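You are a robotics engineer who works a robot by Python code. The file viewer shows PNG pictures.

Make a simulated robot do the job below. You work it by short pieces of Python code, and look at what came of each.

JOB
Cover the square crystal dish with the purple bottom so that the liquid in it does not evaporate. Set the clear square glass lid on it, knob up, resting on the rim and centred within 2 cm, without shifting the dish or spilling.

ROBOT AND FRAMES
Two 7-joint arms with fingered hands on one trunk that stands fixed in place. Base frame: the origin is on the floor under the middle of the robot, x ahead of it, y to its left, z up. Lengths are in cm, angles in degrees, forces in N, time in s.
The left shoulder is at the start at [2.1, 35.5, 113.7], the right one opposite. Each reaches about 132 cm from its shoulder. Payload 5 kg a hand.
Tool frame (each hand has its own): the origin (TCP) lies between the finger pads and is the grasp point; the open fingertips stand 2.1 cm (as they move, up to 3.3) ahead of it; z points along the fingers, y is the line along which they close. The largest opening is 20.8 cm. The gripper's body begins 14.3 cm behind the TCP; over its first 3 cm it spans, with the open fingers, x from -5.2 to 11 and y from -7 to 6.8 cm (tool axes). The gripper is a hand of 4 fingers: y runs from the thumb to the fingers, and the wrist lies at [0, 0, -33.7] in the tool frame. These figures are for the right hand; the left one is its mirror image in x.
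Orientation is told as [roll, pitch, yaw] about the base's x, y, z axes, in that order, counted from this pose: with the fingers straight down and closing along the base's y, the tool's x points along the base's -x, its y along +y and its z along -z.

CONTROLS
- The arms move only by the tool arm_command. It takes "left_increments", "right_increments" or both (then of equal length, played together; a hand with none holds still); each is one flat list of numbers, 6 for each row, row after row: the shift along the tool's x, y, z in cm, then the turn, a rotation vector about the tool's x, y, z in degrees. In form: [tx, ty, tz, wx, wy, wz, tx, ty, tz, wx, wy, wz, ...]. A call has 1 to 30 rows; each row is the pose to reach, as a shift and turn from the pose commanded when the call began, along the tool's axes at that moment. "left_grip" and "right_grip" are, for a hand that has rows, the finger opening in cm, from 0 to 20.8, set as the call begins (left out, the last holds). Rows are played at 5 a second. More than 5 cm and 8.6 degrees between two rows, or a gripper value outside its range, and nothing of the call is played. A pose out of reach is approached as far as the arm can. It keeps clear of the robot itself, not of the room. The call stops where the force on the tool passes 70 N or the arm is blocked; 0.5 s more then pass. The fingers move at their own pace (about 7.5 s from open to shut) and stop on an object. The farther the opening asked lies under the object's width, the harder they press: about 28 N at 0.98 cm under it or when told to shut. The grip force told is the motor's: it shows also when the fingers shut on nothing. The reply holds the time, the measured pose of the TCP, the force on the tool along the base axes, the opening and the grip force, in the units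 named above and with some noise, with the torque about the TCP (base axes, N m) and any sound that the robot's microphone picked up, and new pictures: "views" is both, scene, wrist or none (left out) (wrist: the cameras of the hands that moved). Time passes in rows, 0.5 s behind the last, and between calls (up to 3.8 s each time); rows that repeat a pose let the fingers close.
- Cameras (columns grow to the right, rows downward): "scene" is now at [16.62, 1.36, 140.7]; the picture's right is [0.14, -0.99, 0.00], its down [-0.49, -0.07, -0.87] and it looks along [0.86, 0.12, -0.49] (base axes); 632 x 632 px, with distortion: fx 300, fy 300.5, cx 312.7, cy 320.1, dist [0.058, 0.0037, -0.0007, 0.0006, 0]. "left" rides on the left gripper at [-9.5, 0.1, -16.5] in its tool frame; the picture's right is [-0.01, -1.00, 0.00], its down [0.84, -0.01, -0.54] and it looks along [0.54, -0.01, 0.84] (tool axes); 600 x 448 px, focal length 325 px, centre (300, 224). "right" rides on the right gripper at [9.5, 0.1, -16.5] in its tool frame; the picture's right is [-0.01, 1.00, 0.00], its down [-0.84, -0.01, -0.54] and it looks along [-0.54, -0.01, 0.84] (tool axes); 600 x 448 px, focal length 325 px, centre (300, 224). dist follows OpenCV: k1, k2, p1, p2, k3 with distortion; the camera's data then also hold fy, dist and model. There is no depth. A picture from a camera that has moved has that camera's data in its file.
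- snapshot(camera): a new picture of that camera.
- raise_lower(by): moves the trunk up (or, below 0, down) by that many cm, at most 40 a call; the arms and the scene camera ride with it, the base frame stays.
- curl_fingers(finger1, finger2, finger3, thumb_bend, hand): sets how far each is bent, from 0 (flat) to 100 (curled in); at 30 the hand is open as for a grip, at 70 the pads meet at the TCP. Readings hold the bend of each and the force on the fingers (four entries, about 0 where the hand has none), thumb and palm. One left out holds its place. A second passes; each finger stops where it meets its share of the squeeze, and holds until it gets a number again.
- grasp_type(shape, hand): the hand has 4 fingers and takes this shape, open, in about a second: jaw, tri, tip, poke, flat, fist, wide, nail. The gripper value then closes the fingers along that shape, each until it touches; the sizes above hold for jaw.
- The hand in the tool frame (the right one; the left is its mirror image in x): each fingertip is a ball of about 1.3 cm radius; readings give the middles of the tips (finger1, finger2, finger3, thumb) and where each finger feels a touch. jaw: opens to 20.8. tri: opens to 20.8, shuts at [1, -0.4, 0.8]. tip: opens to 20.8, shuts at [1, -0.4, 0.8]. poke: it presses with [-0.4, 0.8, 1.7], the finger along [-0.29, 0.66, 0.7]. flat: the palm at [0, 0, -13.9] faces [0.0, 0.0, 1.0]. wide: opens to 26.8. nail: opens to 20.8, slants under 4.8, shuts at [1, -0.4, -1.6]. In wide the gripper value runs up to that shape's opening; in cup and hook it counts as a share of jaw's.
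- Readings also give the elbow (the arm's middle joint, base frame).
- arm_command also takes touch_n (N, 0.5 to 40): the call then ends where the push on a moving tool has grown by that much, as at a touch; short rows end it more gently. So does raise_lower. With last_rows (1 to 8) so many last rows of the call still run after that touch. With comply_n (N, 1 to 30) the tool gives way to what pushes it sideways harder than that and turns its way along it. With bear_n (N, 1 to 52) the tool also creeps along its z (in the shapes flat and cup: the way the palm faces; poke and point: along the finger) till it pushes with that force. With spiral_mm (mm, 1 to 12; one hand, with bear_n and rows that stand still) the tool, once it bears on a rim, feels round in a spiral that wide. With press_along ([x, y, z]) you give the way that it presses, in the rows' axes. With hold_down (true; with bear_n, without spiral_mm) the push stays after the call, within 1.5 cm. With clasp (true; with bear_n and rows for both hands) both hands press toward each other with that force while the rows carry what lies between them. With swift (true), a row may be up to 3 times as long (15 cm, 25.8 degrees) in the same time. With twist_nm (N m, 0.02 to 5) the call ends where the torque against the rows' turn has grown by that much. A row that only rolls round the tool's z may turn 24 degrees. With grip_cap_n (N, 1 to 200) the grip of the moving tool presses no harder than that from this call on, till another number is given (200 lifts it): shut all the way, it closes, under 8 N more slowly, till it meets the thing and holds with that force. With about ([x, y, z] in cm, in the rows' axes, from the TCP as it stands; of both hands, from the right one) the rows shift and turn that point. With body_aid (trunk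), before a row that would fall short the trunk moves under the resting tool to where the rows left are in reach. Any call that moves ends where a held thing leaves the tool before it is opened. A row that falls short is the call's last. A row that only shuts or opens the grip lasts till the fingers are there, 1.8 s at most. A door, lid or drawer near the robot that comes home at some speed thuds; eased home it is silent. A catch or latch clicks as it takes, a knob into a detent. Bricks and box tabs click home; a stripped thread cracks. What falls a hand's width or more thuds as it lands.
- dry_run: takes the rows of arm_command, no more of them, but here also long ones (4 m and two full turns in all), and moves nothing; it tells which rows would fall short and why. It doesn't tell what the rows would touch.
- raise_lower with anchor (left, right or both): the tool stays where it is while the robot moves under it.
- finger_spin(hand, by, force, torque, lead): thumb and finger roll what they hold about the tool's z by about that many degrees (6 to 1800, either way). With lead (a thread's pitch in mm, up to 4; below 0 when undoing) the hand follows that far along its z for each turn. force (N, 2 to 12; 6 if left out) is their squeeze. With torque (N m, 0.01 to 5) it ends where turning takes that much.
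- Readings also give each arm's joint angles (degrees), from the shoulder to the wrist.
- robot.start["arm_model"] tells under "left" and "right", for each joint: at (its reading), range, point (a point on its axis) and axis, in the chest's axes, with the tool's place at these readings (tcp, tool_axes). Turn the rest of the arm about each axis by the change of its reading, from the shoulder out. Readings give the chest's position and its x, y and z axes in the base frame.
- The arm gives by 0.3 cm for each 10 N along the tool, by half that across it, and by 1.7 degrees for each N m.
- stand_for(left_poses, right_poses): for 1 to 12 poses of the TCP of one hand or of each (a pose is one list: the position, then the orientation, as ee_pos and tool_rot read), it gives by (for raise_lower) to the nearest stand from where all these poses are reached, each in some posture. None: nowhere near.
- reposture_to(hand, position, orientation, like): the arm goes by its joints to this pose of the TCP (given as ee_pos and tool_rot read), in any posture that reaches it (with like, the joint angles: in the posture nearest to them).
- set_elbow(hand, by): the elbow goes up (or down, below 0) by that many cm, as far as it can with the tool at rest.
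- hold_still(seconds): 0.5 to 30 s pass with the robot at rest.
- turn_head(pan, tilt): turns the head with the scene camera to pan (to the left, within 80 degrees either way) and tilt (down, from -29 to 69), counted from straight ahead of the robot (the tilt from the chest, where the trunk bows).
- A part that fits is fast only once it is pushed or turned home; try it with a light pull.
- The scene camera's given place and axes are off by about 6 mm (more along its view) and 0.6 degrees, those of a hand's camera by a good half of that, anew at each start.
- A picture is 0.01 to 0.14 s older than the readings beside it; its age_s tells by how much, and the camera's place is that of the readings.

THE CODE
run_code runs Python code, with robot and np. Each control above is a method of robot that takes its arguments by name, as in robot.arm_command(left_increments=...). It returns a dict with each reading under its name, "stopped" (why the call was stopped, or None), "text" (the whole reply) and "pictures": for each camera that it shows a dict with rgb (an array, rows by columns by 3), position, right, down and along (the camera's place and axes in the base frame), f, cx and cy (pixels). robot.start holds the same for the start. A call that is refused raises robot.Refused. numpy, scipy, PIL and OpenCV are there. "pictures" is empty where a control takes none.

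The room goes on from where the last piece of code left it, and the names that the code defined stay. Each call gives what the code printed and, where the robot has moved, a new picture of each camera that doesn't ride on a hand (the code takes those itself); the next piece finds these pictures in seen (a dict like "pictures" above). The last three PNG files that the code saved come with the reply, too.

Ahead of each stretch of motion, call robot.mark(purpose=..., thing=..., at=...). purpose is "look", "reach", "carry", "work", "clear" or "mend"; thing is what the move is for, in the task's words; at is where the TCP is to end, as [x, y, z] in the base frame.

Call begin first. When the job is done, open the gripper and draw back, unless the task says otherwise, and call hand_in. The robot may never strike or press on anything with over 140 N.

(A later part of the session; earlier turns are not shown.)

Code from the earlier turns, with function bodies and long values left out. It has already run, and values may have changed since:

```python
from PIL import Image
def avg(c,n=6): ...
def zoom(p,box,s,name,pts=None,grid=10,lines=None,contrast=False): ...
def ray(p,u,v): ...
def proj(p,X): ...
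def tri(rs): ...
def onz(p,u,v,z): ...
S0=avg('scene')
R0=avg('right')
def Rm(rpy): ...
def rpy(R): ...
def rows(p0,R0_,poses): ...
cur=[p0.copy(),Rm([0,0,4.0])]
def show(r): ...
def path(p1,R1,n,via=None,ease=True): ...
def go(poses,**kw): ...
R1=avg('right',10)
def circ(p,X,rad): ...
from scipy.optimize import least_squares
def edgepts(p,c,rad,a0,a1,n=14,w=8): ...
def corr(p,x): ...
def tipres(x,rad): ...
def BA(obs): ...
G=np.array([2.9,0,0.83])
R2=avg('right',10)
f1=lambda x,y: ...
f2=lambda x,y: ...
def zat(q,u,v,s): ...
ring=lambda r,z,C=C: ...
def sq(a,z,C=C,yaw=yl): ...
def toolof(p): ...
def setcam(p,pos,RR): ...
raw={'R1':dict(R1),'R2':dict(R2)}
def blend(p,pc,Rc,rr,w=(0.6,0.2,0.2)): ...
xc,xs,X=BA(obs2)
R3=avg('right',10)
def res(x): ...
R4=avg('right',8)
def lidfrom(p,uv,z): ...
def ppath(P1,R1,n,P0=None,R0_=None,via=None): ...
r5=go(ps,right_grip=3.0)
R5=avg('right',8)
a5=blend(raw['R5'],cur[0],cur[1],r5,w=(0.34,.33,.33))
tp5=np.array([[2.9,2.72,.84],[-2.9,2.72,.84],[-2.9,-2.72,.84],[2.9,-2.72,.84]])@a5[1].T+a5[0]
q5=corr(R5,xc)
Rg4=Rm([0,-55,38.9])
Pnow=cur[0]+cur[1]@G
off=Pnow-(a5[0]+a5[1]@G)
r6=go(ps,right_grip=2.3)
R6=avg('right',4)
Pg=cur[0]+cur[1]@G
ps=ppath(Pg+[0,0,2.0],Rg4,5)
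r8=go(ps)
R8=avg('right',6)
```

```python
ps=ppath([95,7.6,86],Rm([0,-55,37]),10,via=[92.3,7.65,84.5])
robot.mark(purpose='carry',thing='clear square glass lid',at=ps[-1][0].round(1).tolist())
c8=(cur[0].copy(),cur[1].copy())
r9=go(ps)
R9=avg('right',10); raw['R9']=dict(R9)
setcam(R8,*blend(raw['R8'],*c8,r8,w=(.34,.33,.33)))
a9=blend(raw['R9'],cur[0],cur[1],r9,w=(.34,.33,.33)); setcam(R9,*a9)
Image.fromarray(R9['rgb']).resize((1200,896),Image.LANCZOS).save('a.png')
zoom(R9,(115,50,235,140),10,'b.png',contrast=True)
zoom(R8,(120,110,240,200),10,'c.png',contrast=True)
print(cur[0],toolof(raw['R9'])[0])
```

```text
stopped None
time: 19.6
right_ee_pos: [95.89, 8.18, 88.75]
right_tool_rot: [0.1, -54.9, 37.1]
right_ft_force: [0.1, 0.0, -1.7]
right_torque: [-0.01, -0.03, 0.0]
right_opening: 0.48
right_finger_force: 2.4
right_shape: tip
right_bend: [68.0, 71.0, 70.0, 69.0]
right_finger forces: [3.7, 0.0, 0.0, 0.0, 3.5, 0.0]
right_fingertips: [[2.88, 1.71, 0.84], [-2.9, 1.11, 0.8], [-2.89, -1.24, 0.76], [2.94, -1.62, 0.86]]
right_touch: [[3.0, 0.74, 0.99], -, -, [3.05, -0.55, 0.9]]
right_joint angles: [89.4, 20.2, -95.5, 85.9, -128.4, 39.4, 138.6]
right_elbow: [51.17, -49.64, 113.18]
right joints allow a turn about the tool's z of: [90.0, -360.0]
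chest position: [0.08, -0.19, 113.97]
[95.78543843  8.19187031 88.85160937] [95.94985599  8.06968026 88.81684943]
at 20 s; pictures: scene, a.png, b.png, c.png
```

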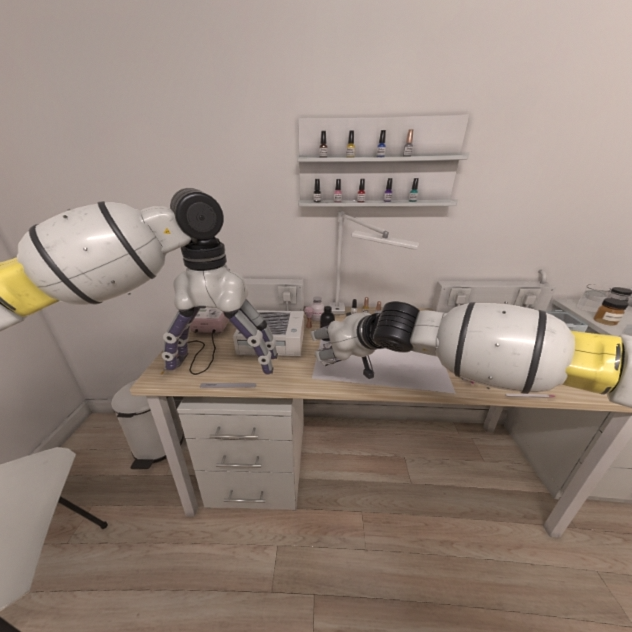

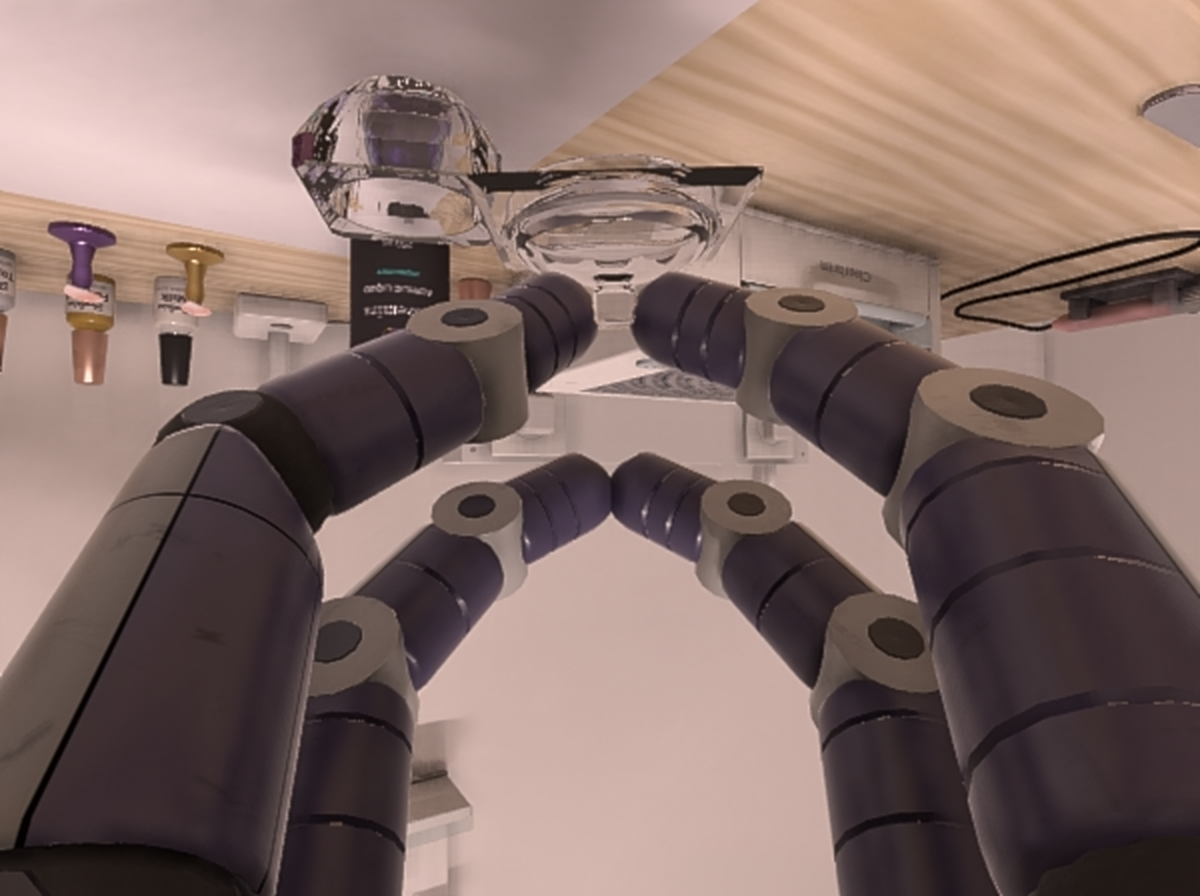

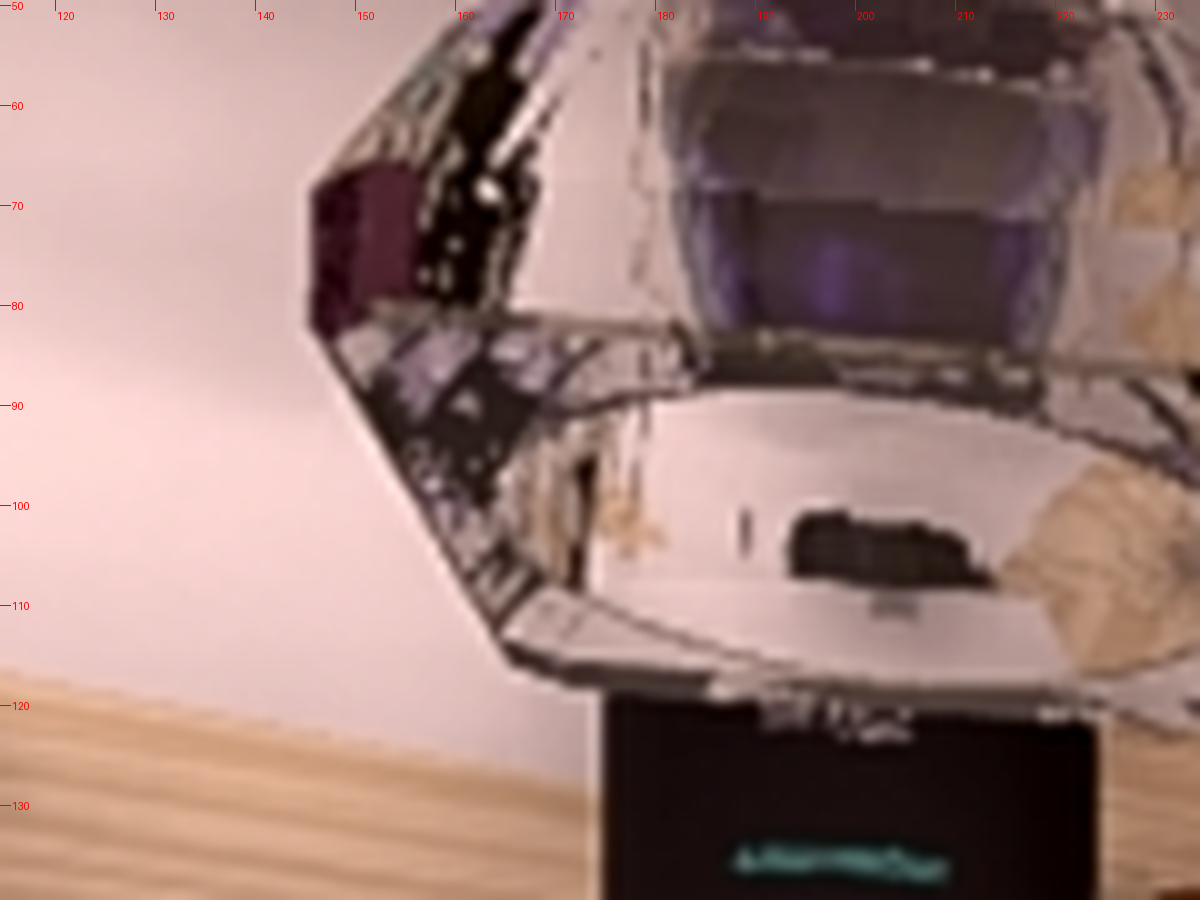

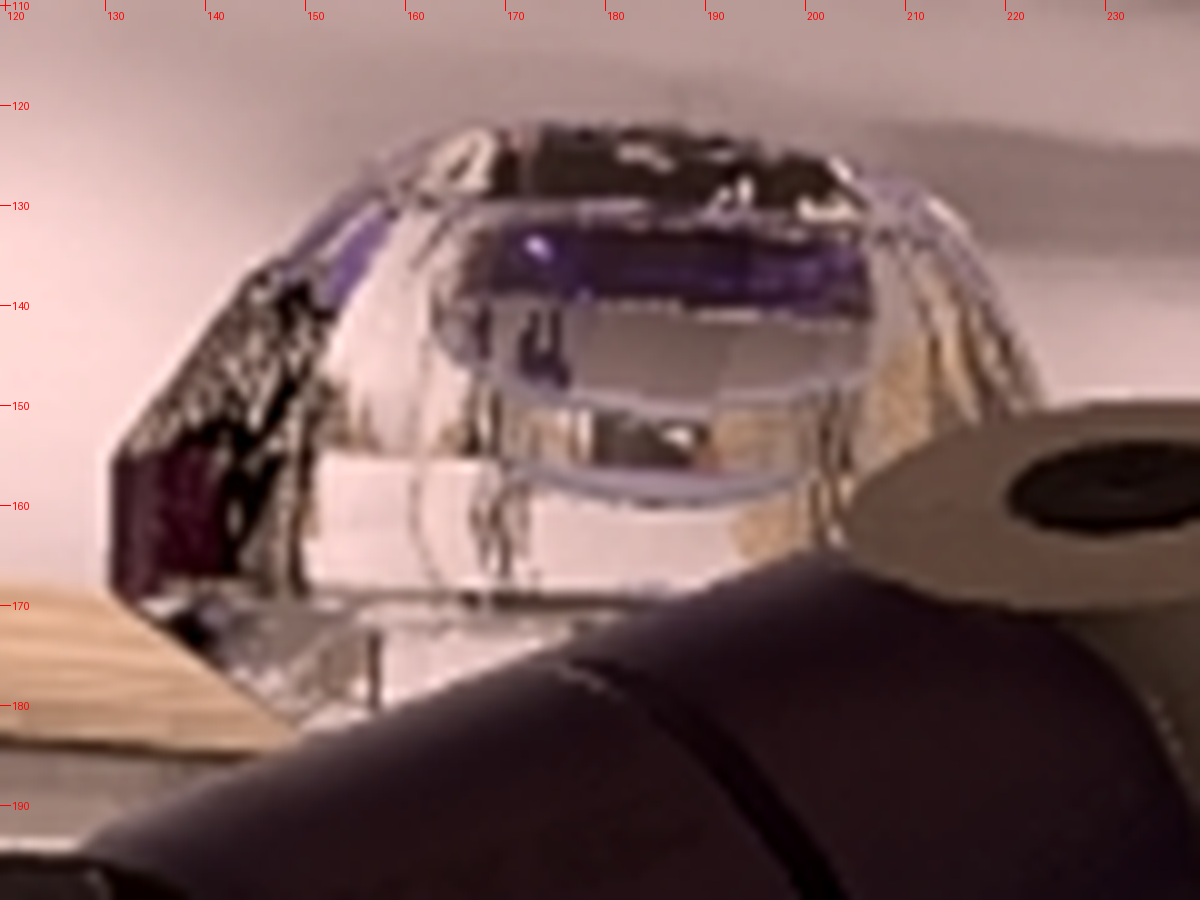

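```python
D=[(R9,'R',{'well':[(170,91.2),(180,89),(195,88.3),(210,90),(220,92.5),(230,96.5),(173,109.3),(180,112.5),(190,115.3),(200,117.2),(228,116.3),(233,114),(163.7,97)],
 'right':[(146.5,84),(155,98.3),(164.5,114)],'far':[(172,118),(190,119.8),(215,121.3),(232,122.7)],'near':[(155,80),(170,81.8),(200,84),(228,86.5)]}),
(R8,'R',{'near':[(140,168),(160,169),(180,169.7)],'right':[(131.5,169.3),(140,175.5),(149,182)]}),
(R1,'R',{'far':[(215,222.3),(248,223)],'left':[(253,200),(254.5,218)],'near':[(235,192),(246,192)],'well':[(240,201.5),(246.5,210),(240,217.5)]}),
(R0,'R',{'far':[(403,351.3),(431,344.5)],'right':[(393.5,335),(399,348)],'left':[(431,326),(435,340)],'near':[(416,324.5),(427,321)],'well':[(429,337),(425,343.3),(405,345.3),(399.3,337),(401,332.5),(424,328)]}),
(S0,'S',{'far':[(324,342.6),(338,339.5)],'right':[(341.5,341.5),(347,348.5)],'left':[(323,345),(325.5,349.5)]})]
def dishm(x):
    c=x[:2];z=x[2];S=sq(x[4],z,c,x[3])
    seg=lambda a,b:np.linspace(a,b,300)
    tt=np.linspace(0,2*np.pi,900)
    return {'far':seg(S[0],S[1]),'right':seg(S[1],S[2]),'near':seg(S[2],S[3]),'left':seg(S[3],S[0]),'well':np.c_[c[0]+x[5]*np.cos(tt),c[1]+x[5]*np.sin(tt),np.full(900,z)]}
def sd(poly,pts):
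    out=[]
    for p_ in np.array(pts):
        i=min(np.argmin(((poly-p_)**2).sum(1)),len(poly)-2); d=poly[i+1]-poly[i]; d/=np.linalg.norm(d); e=p_-poly[i]; out.append(d[0]*e[1]-d[1]*e[0])
    return out
def fitdish(D):
    def cam(x,i):
        p,c,_=D[i]; return corr(corr(p,xc if c=='R' else xs),np.r_[x[6+3*i:9+3*i],0,0,0])
    def f(x):
        m=dishm(x);out=[]
        for i,(p,c,o) in enumerate(D):
            q=cam(x,i)
            for k,pts in o.items(): out+=list(np.array(sd(proj(q,m[k]),pts))/0.7)
            out+=list(x[6+3*i:9+3*i]/(0.05+0.0025*np.linalg.norm(p['position']-x[:3])))
        return out
    s=least_squares(f,np.r_[107,6,79.2,30,3.6,2.9,np.zeros(3*len(D))],loss='soft_l1')
    print(s.x[:6].round(2),np.sqrt(np.diag(np.linalg.inv(s.jac.T@s.jac)))[:6].round(2),s.cost,s.x[6:].round(2))
    return s.x[:6],[cam(s.x,i) for i in range(len(D))]
xd,cams=fitdish(D); m=dishm(xd)
zoom(R9,(135,30,265,135),9,'a.png',contrast=True,lines=[proj(cams[0],v) for v in m.values()])
zoom(R0,(380,300,450,365),14,'b.png',contrast=True,lines=[proj(cams[3],v) for v in m.values()])
zoom(R9,(215,65,395,200),6,'c.png',contrast=True)
```

```text
[106.91   6.09  79.2   25.46   3.64   2.97] [0.36 0.14 0.16 0.67 0.05 0.05] 7.968293193479648 [ 0.02  0.04  0.02 -0.03 -0.01 -0.02  0.04 -0.05  0.02  0.03 -0.01 -0.03
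  0.25 -0.1   0.01]
at 20 s; pictures: a.png, b.png, c.png
```

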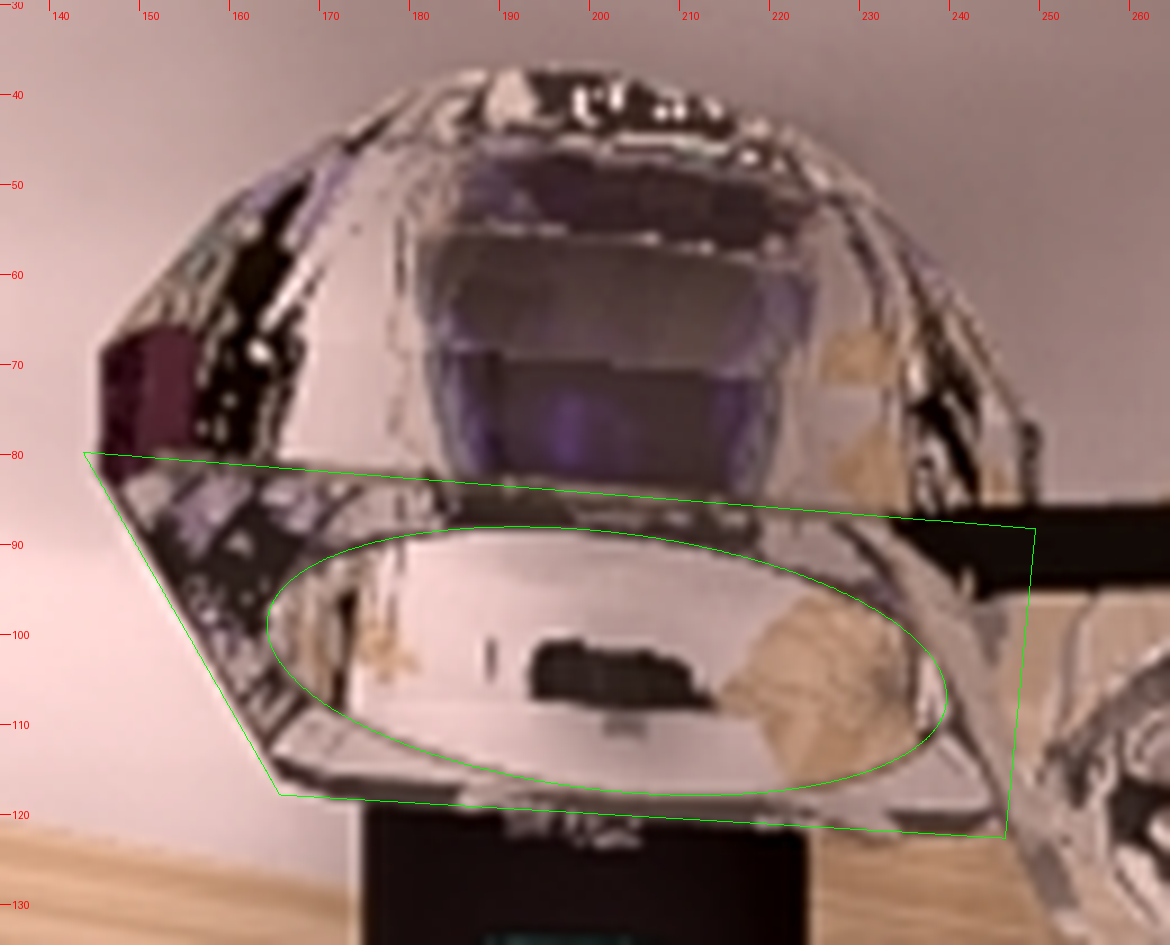

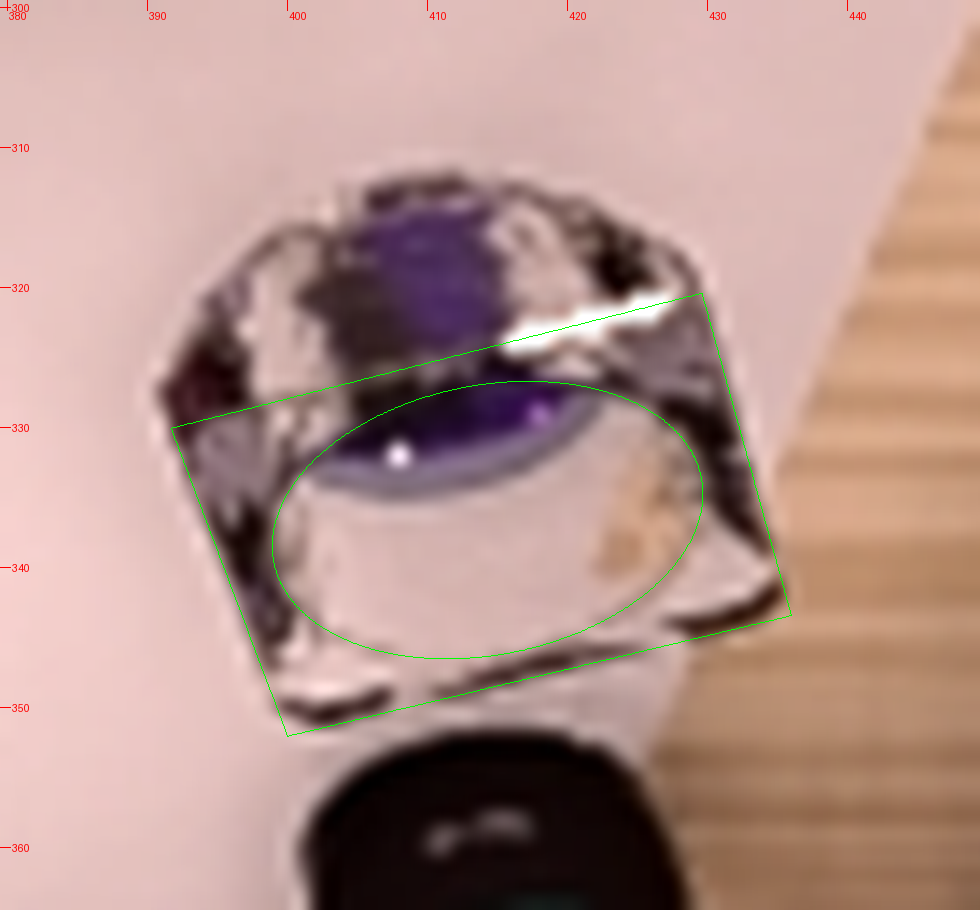

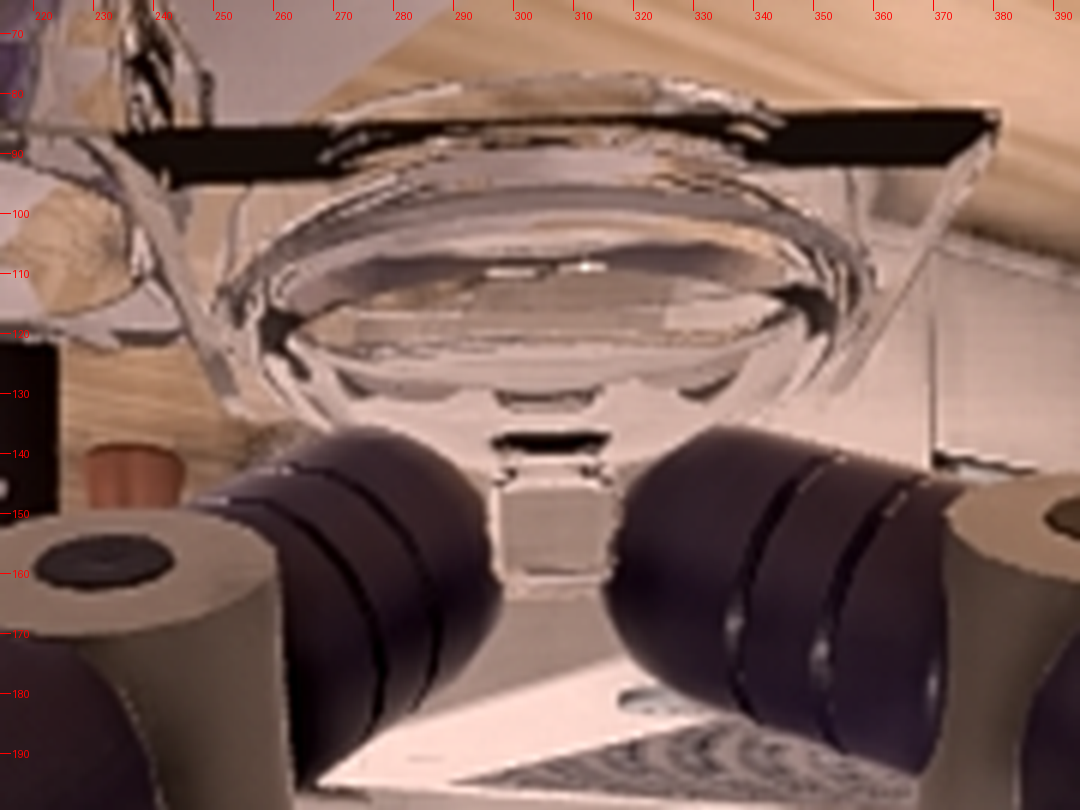

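```python
Rd=Rm([0,-55,24])
ps=ppath([106.85,6.1,83.9],Rd,14,via=[105,6.2,86.5])
d=robot.dry_run(right_increments=rows(cur[0],cur[1],ps)); print(d['text'])
if 'every row' in d['text']:
    robot.mark(purpose='carry',thing='clear square glass lid',at=ps[-1][0].round(1).tolist())
    r10=go(ps)
    R10=avg('right',10); raw['R10']=dict(R10); S10=avg('scene',8)
    a10=blend(raw['R10'],cur[0],cur[1],r10,w=(.34,.33,.33)); setcam(R10,*a10)
    Image.fromarray(R10['rgb']).resize((1200,896),Image.LANCZOS).save('a.png')
    zoom(R10,(205,0,410,170),6,'b.png',contrast=True)
    zoom(R10,(205,0,410,170),6,'c.png',contrast=True,lines=[proj(corr(R10,xc),v) for v in m.values()])
    print(cur[0],toolof(raw['R10'])[0])
```

```text
every row is in reach
right fingertips at the last pose, as now bent (base frame): [[106.1, 7.6, 83.9], [109.4, 8.4, 88.7], [110.4, 6.3, 88.7], [107.5, 4.6, 83.8]]
stopped None
time: 22.6
right_ee_pos: [107.73, 6.53, 86.85]
right_tool_rot: [0.3, -55.0, 24.1]
right_ft_force: [-0.6, 0.1, -0.7]
right_torque: [-0.02, -0.03, -0.01]
right_opening: 0.51
right_finger_force: 3.3
right_shape: tip
right_bend: [68.0, 71.0, 70.0, 69.0]
right_finger forces: [3.4, 0.0, 0.0, 0.0, 3.3, 0.0]
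right_fingertips: [[2.9, 1.76, 0.83], [-2.9, 1.11, 0.8], [-2.87, -1.15, 0.72], [2.94, -1.62, 0.86]]
right_touch: [[2.95, 0.73, 0.94], -, -, [2.95, -0.51, 0.91]]
right_joint angles: [86.7, 10.5, -94.3, 65.3, -130.8, 40.4, 141.3]
right_elbow: [52.95, -41.06, 110.93]
right joints allow a turn about the tool's z of: [70.0, -360.0]
chest position: [0.12, 0.01, 114.55]
[107.74844955   6.50001551  86.75160937] [107.87870081   6.36725953  86.77405271]
at 23 s; pictures: scene, a.png, b.png, c.png
```

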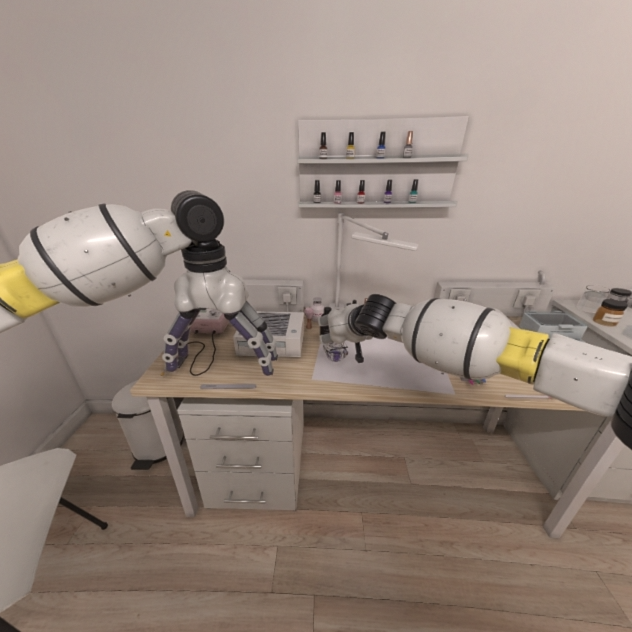

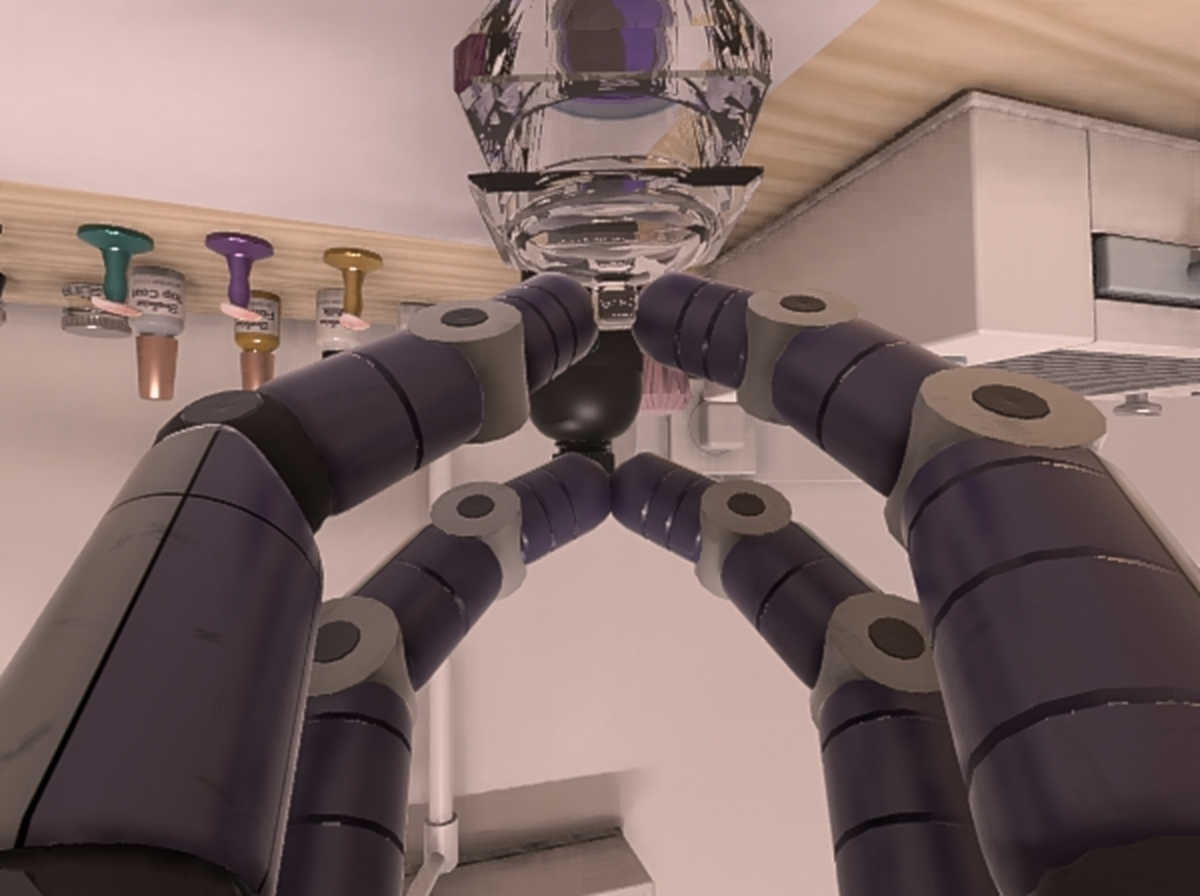

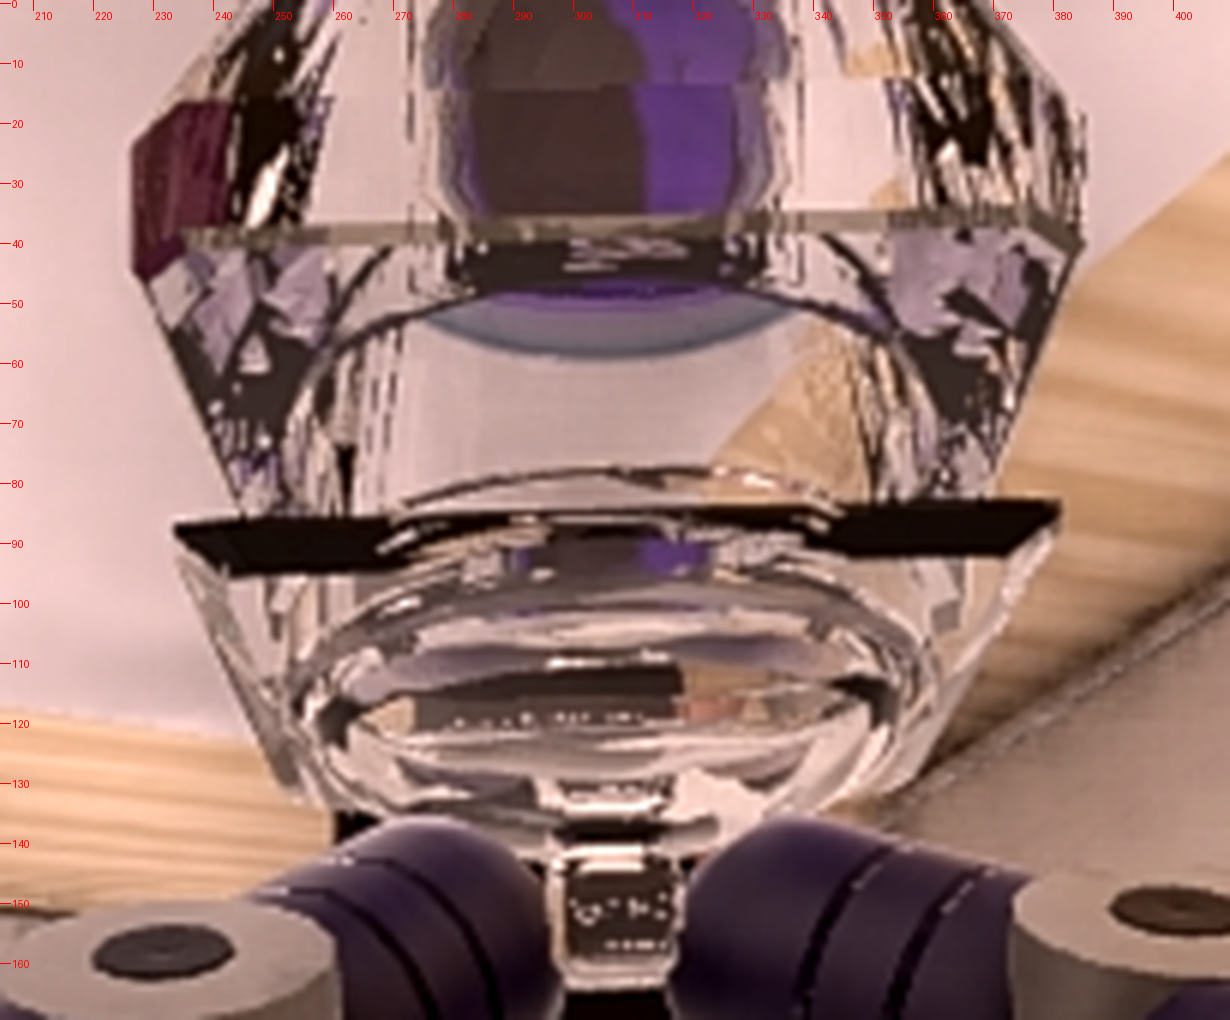

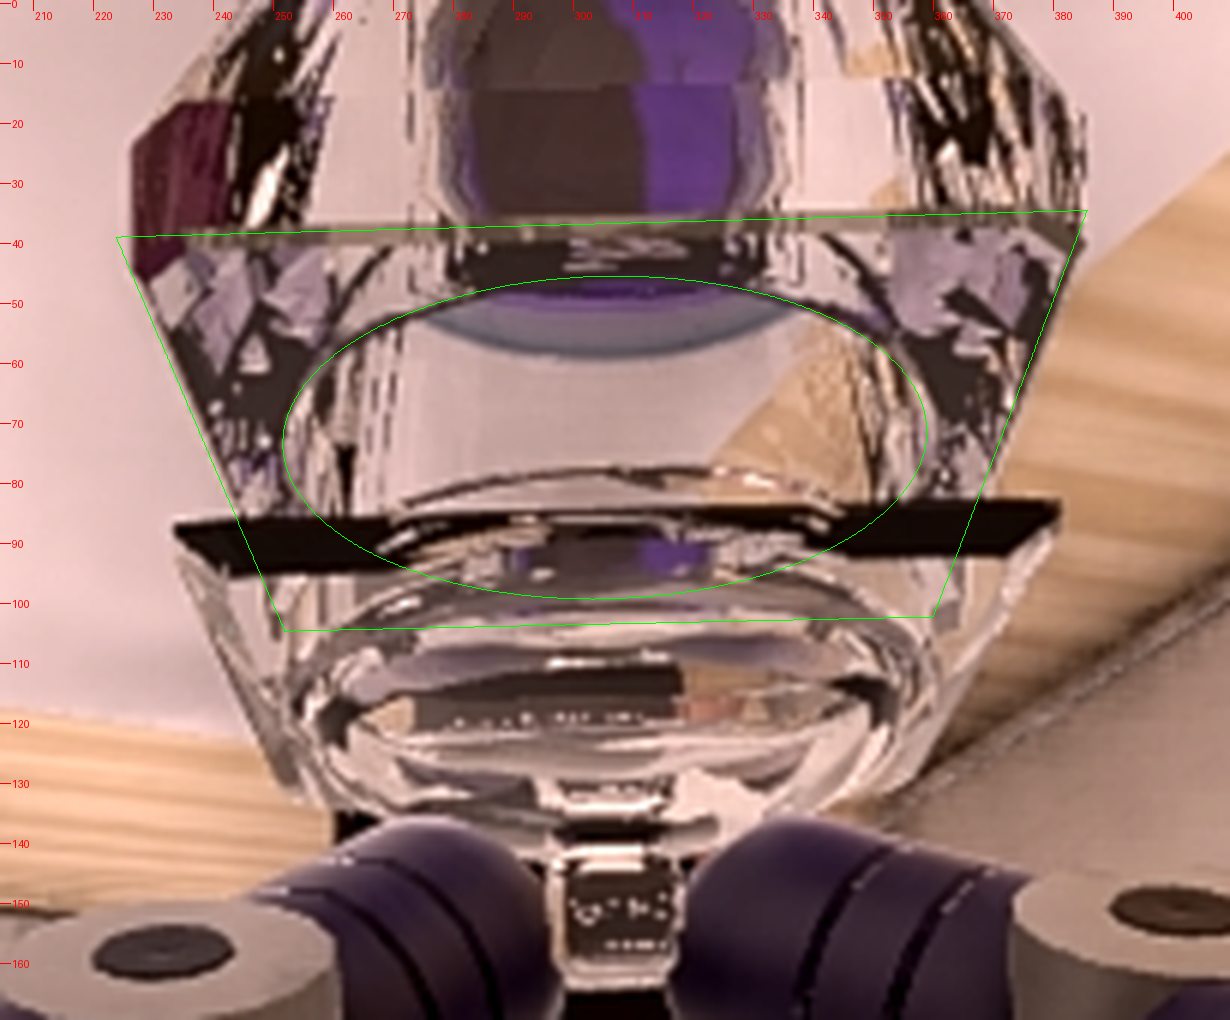

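```python
D2=[(R10,'R',{'near':[(238,38.6),(270,37.8),(305,36.8),(345,35.9),(372,35.5)],'right':[(227.3,46),(236,65.7),(244,84)],'left':[(384.7,42),(377,61),(369.3,80)],
'well':[(270,52),(285,47.8),(305,45.9),(325,46.8),(342,51),(259,59),(353.5,57.5),(252.2,72),(359.7,70.5)]})]+D
xd,cams=fitdish(D2); m=dishm(xd)
print('corner',tri([ray(corr(R10,xc),226.6,44.5),ray(corr(R9,xc),145.6,82.3),ray(corr(R8,xc),130.6,168.3)]),tri([ray(corr(R10,xc),226.6,23.5),ray(corr(R9,xc),145.6,68.5),ray(corr(R8,xc),130.6,155.3)]))
print('corner at rim z',onz(cams[0],226.6,44.5,xd[2]))
sh=cams[0]['position']-corr(R10,xc)['position']
print('dish in this view',xd[:3]-sh)
for z in (81.15,81.2,81.25,81.3,81.35): print(z,lidfrom(R10,[(381.4,82.8),(233.3,86.8)],z))
print('pinch',a10[0]+a10[1]@G)
zoom(R10,(205,0,410,170),6,'c.png',contrast=True,lines=[proj(cams[0],v) for v in m.values()])
zoom(S10,(305,315,365,370),17,'a.png',contrast=True,lines=[proj(corr(S10,xs),v) for v in m.values()])
```

```text
[106.81   6.07  79.24  25.29   3.62   2.98] [0.24 0.11 0.12 0.37 0.04 0.04] 11.02809274139332 [-0.02 -0.01  0.01  0.03  0.05  0.01 -0.03  0.01 -0.01  0.05 -0.06  0.02
  0.05 -0.03 -0.03  0.26 -0.08  0.01]
corner (array([105.61,   1.43,  79.15]), [0.03, 0.03, 0.01]) (array([105.58,   1.42,  78.16]), [0.03, 0.03, 0.01])
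corner at rim z [105.48   1.41  79.24]
dish in this view [106.7927674    6.08201506  79.2586191 ]
81.15 (array([107.14,   6.32,  81.15]), np.float64(6.85), np.float64(25.9))
81.2 (array([107.02,   6.26,  81.2 ]), np.float64(6.8), np.float64(25.9))
81.25 (array([106.9 ,   6.21,  81.25]), np.float64(6.75), np.float64(25.9))
81.3 (array([106.79,   6.16,  81.3 ]), np.float64(6.7), np.float64(25.9))
81.35 (array([106.67,   6.1 ,  81.35]), np.float64(6.65), np.float64(25.9))
pinch [106.88740863   6.07042341  83.93910817]
at 23 s; pictures: c.png, a.png
```

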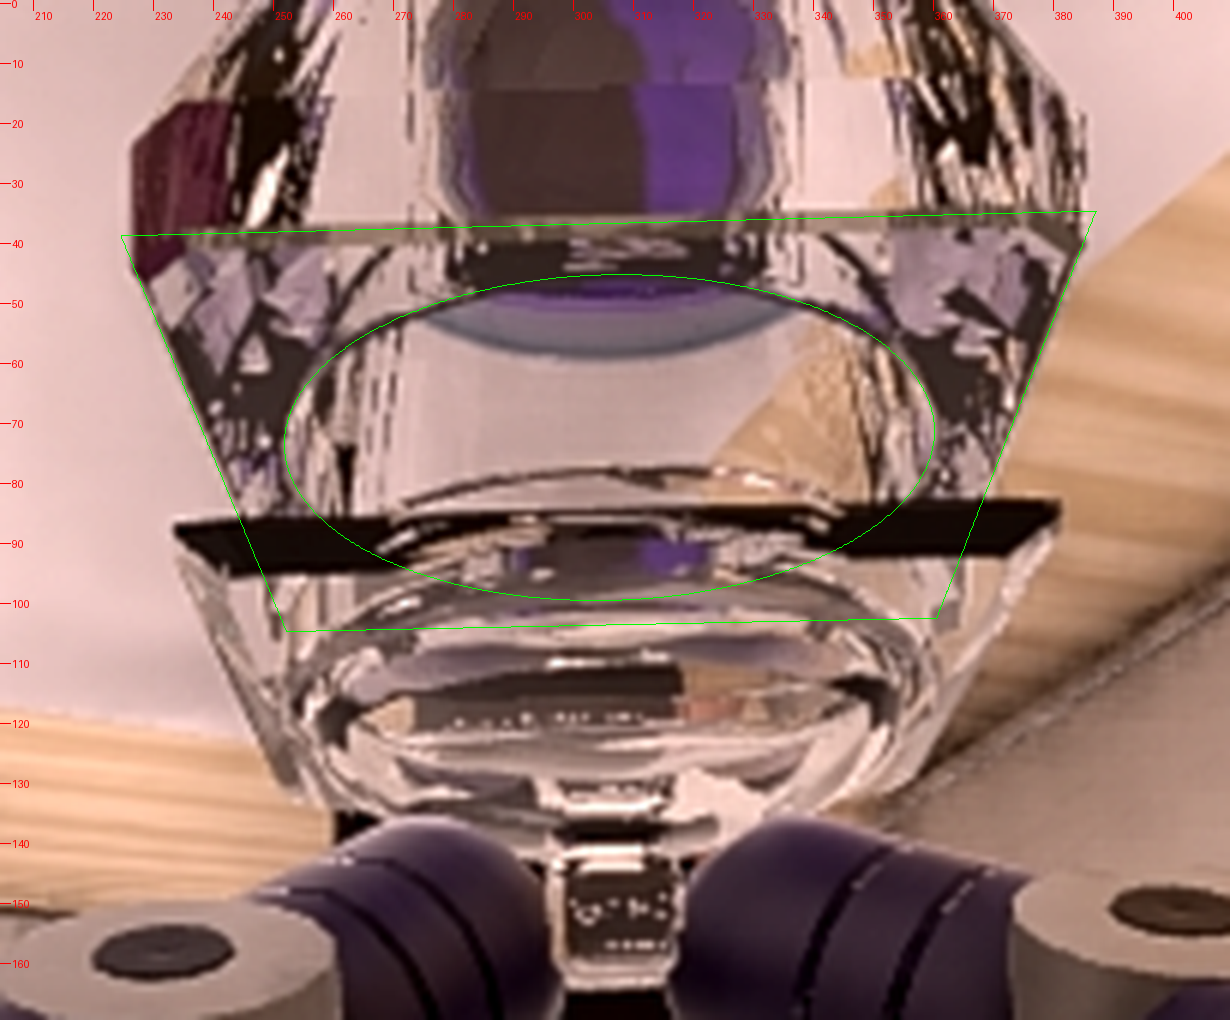

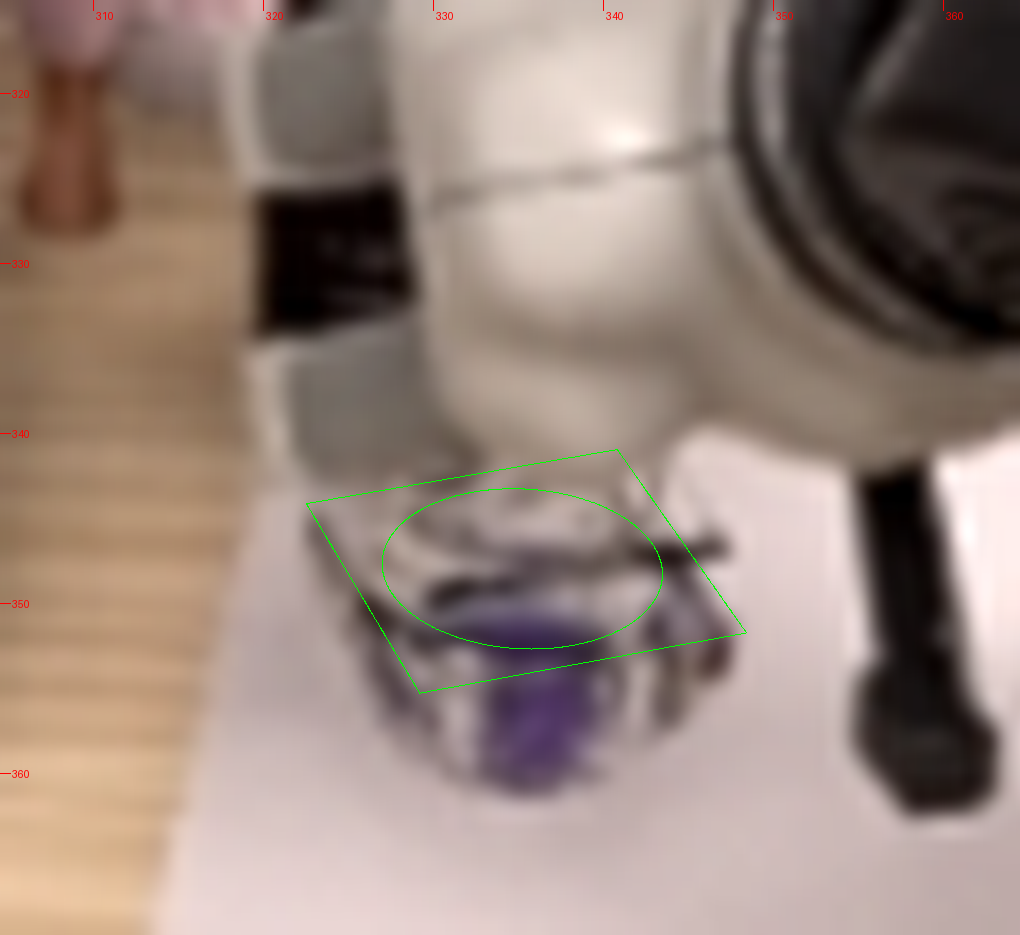

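```python
Rd2=Rm([0,-55,23.6])
ps=ppath(cur[0]+cur[1]@G+[0.03,-0.05,-2.12],Rd2,12)
robot.mark(purpose='carry',thing='clear square glass lid',at=ps[-1][0].round(1).tolist())
r11=go(ps,touch_n=2.5)
R11=avg('right',8); raw['R11']=dict(R11)
a11=blend(raw['R11'],cur[0],cur[1],r11,w=(.34,.33,.33)); setcam(R11,*a11)
zoom(R11,(205,10,410,180),6,'a.png',contrast=True)
zoom(R11,(205,10,410,180),6,'b.png',contrast=True,lines=[proj(corr(R11,xc),v) for v in m.values()])
print(ps[-1][0],toolof(raw['R11'])[0])
```

```text
stopped stopped in row 10 (right hand): the force on the tool changed by as much as was asked; the commanded pose now lies on the row's line, as far along as the tool got
time: 25.1
right_ee_pos: [107.84, 6.41, 85.26]
right_tool_rot: [0.3, -55.0, 23.7]
right_ft_force: [0.6, -0.6, 2.0]
right_torque: [-0.01, -0.03, 0.01]
right_opening: 0.43
right_finger_force: 4.5
right_shape: tip
right_bend: [68.0, 71.0, 70.0, 69.0]
right_finger forces: [4.6, 0.0, 0.0, 0.0, 4.7, 0.0]
right_fingertips: [[2.89, 1.82, 0.96], [-2.9, 1.0, 0.82], [-2.91, -1.15, 0.82], [2.88, -1.57, 0.8]]
right_touch: [[3.02, 0.67, 0.86], -, -, [3.05, -0.52, 0.92]]
right_joint angles: [86.5, 10.1, -95.4, 64.9, -131.9, 39.9, 143.0]
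right_elbow: [52.63, -40.93, 110.54]
right joints allow a turn about the tool's z of: [70.0, -360.0]
chest position: [0.13, 0.01, 114.07]
stopped in row 10 (right hand): the force on the tool changed by as much as was asked; the commanded pose now lies on the row's line, as far along as the tool got
[107.78122026   6.44373345  84.63160937] [107.90283977   6.43711094  85.36690193]
at 25 s; pictures: scene, a.png, b.png
```

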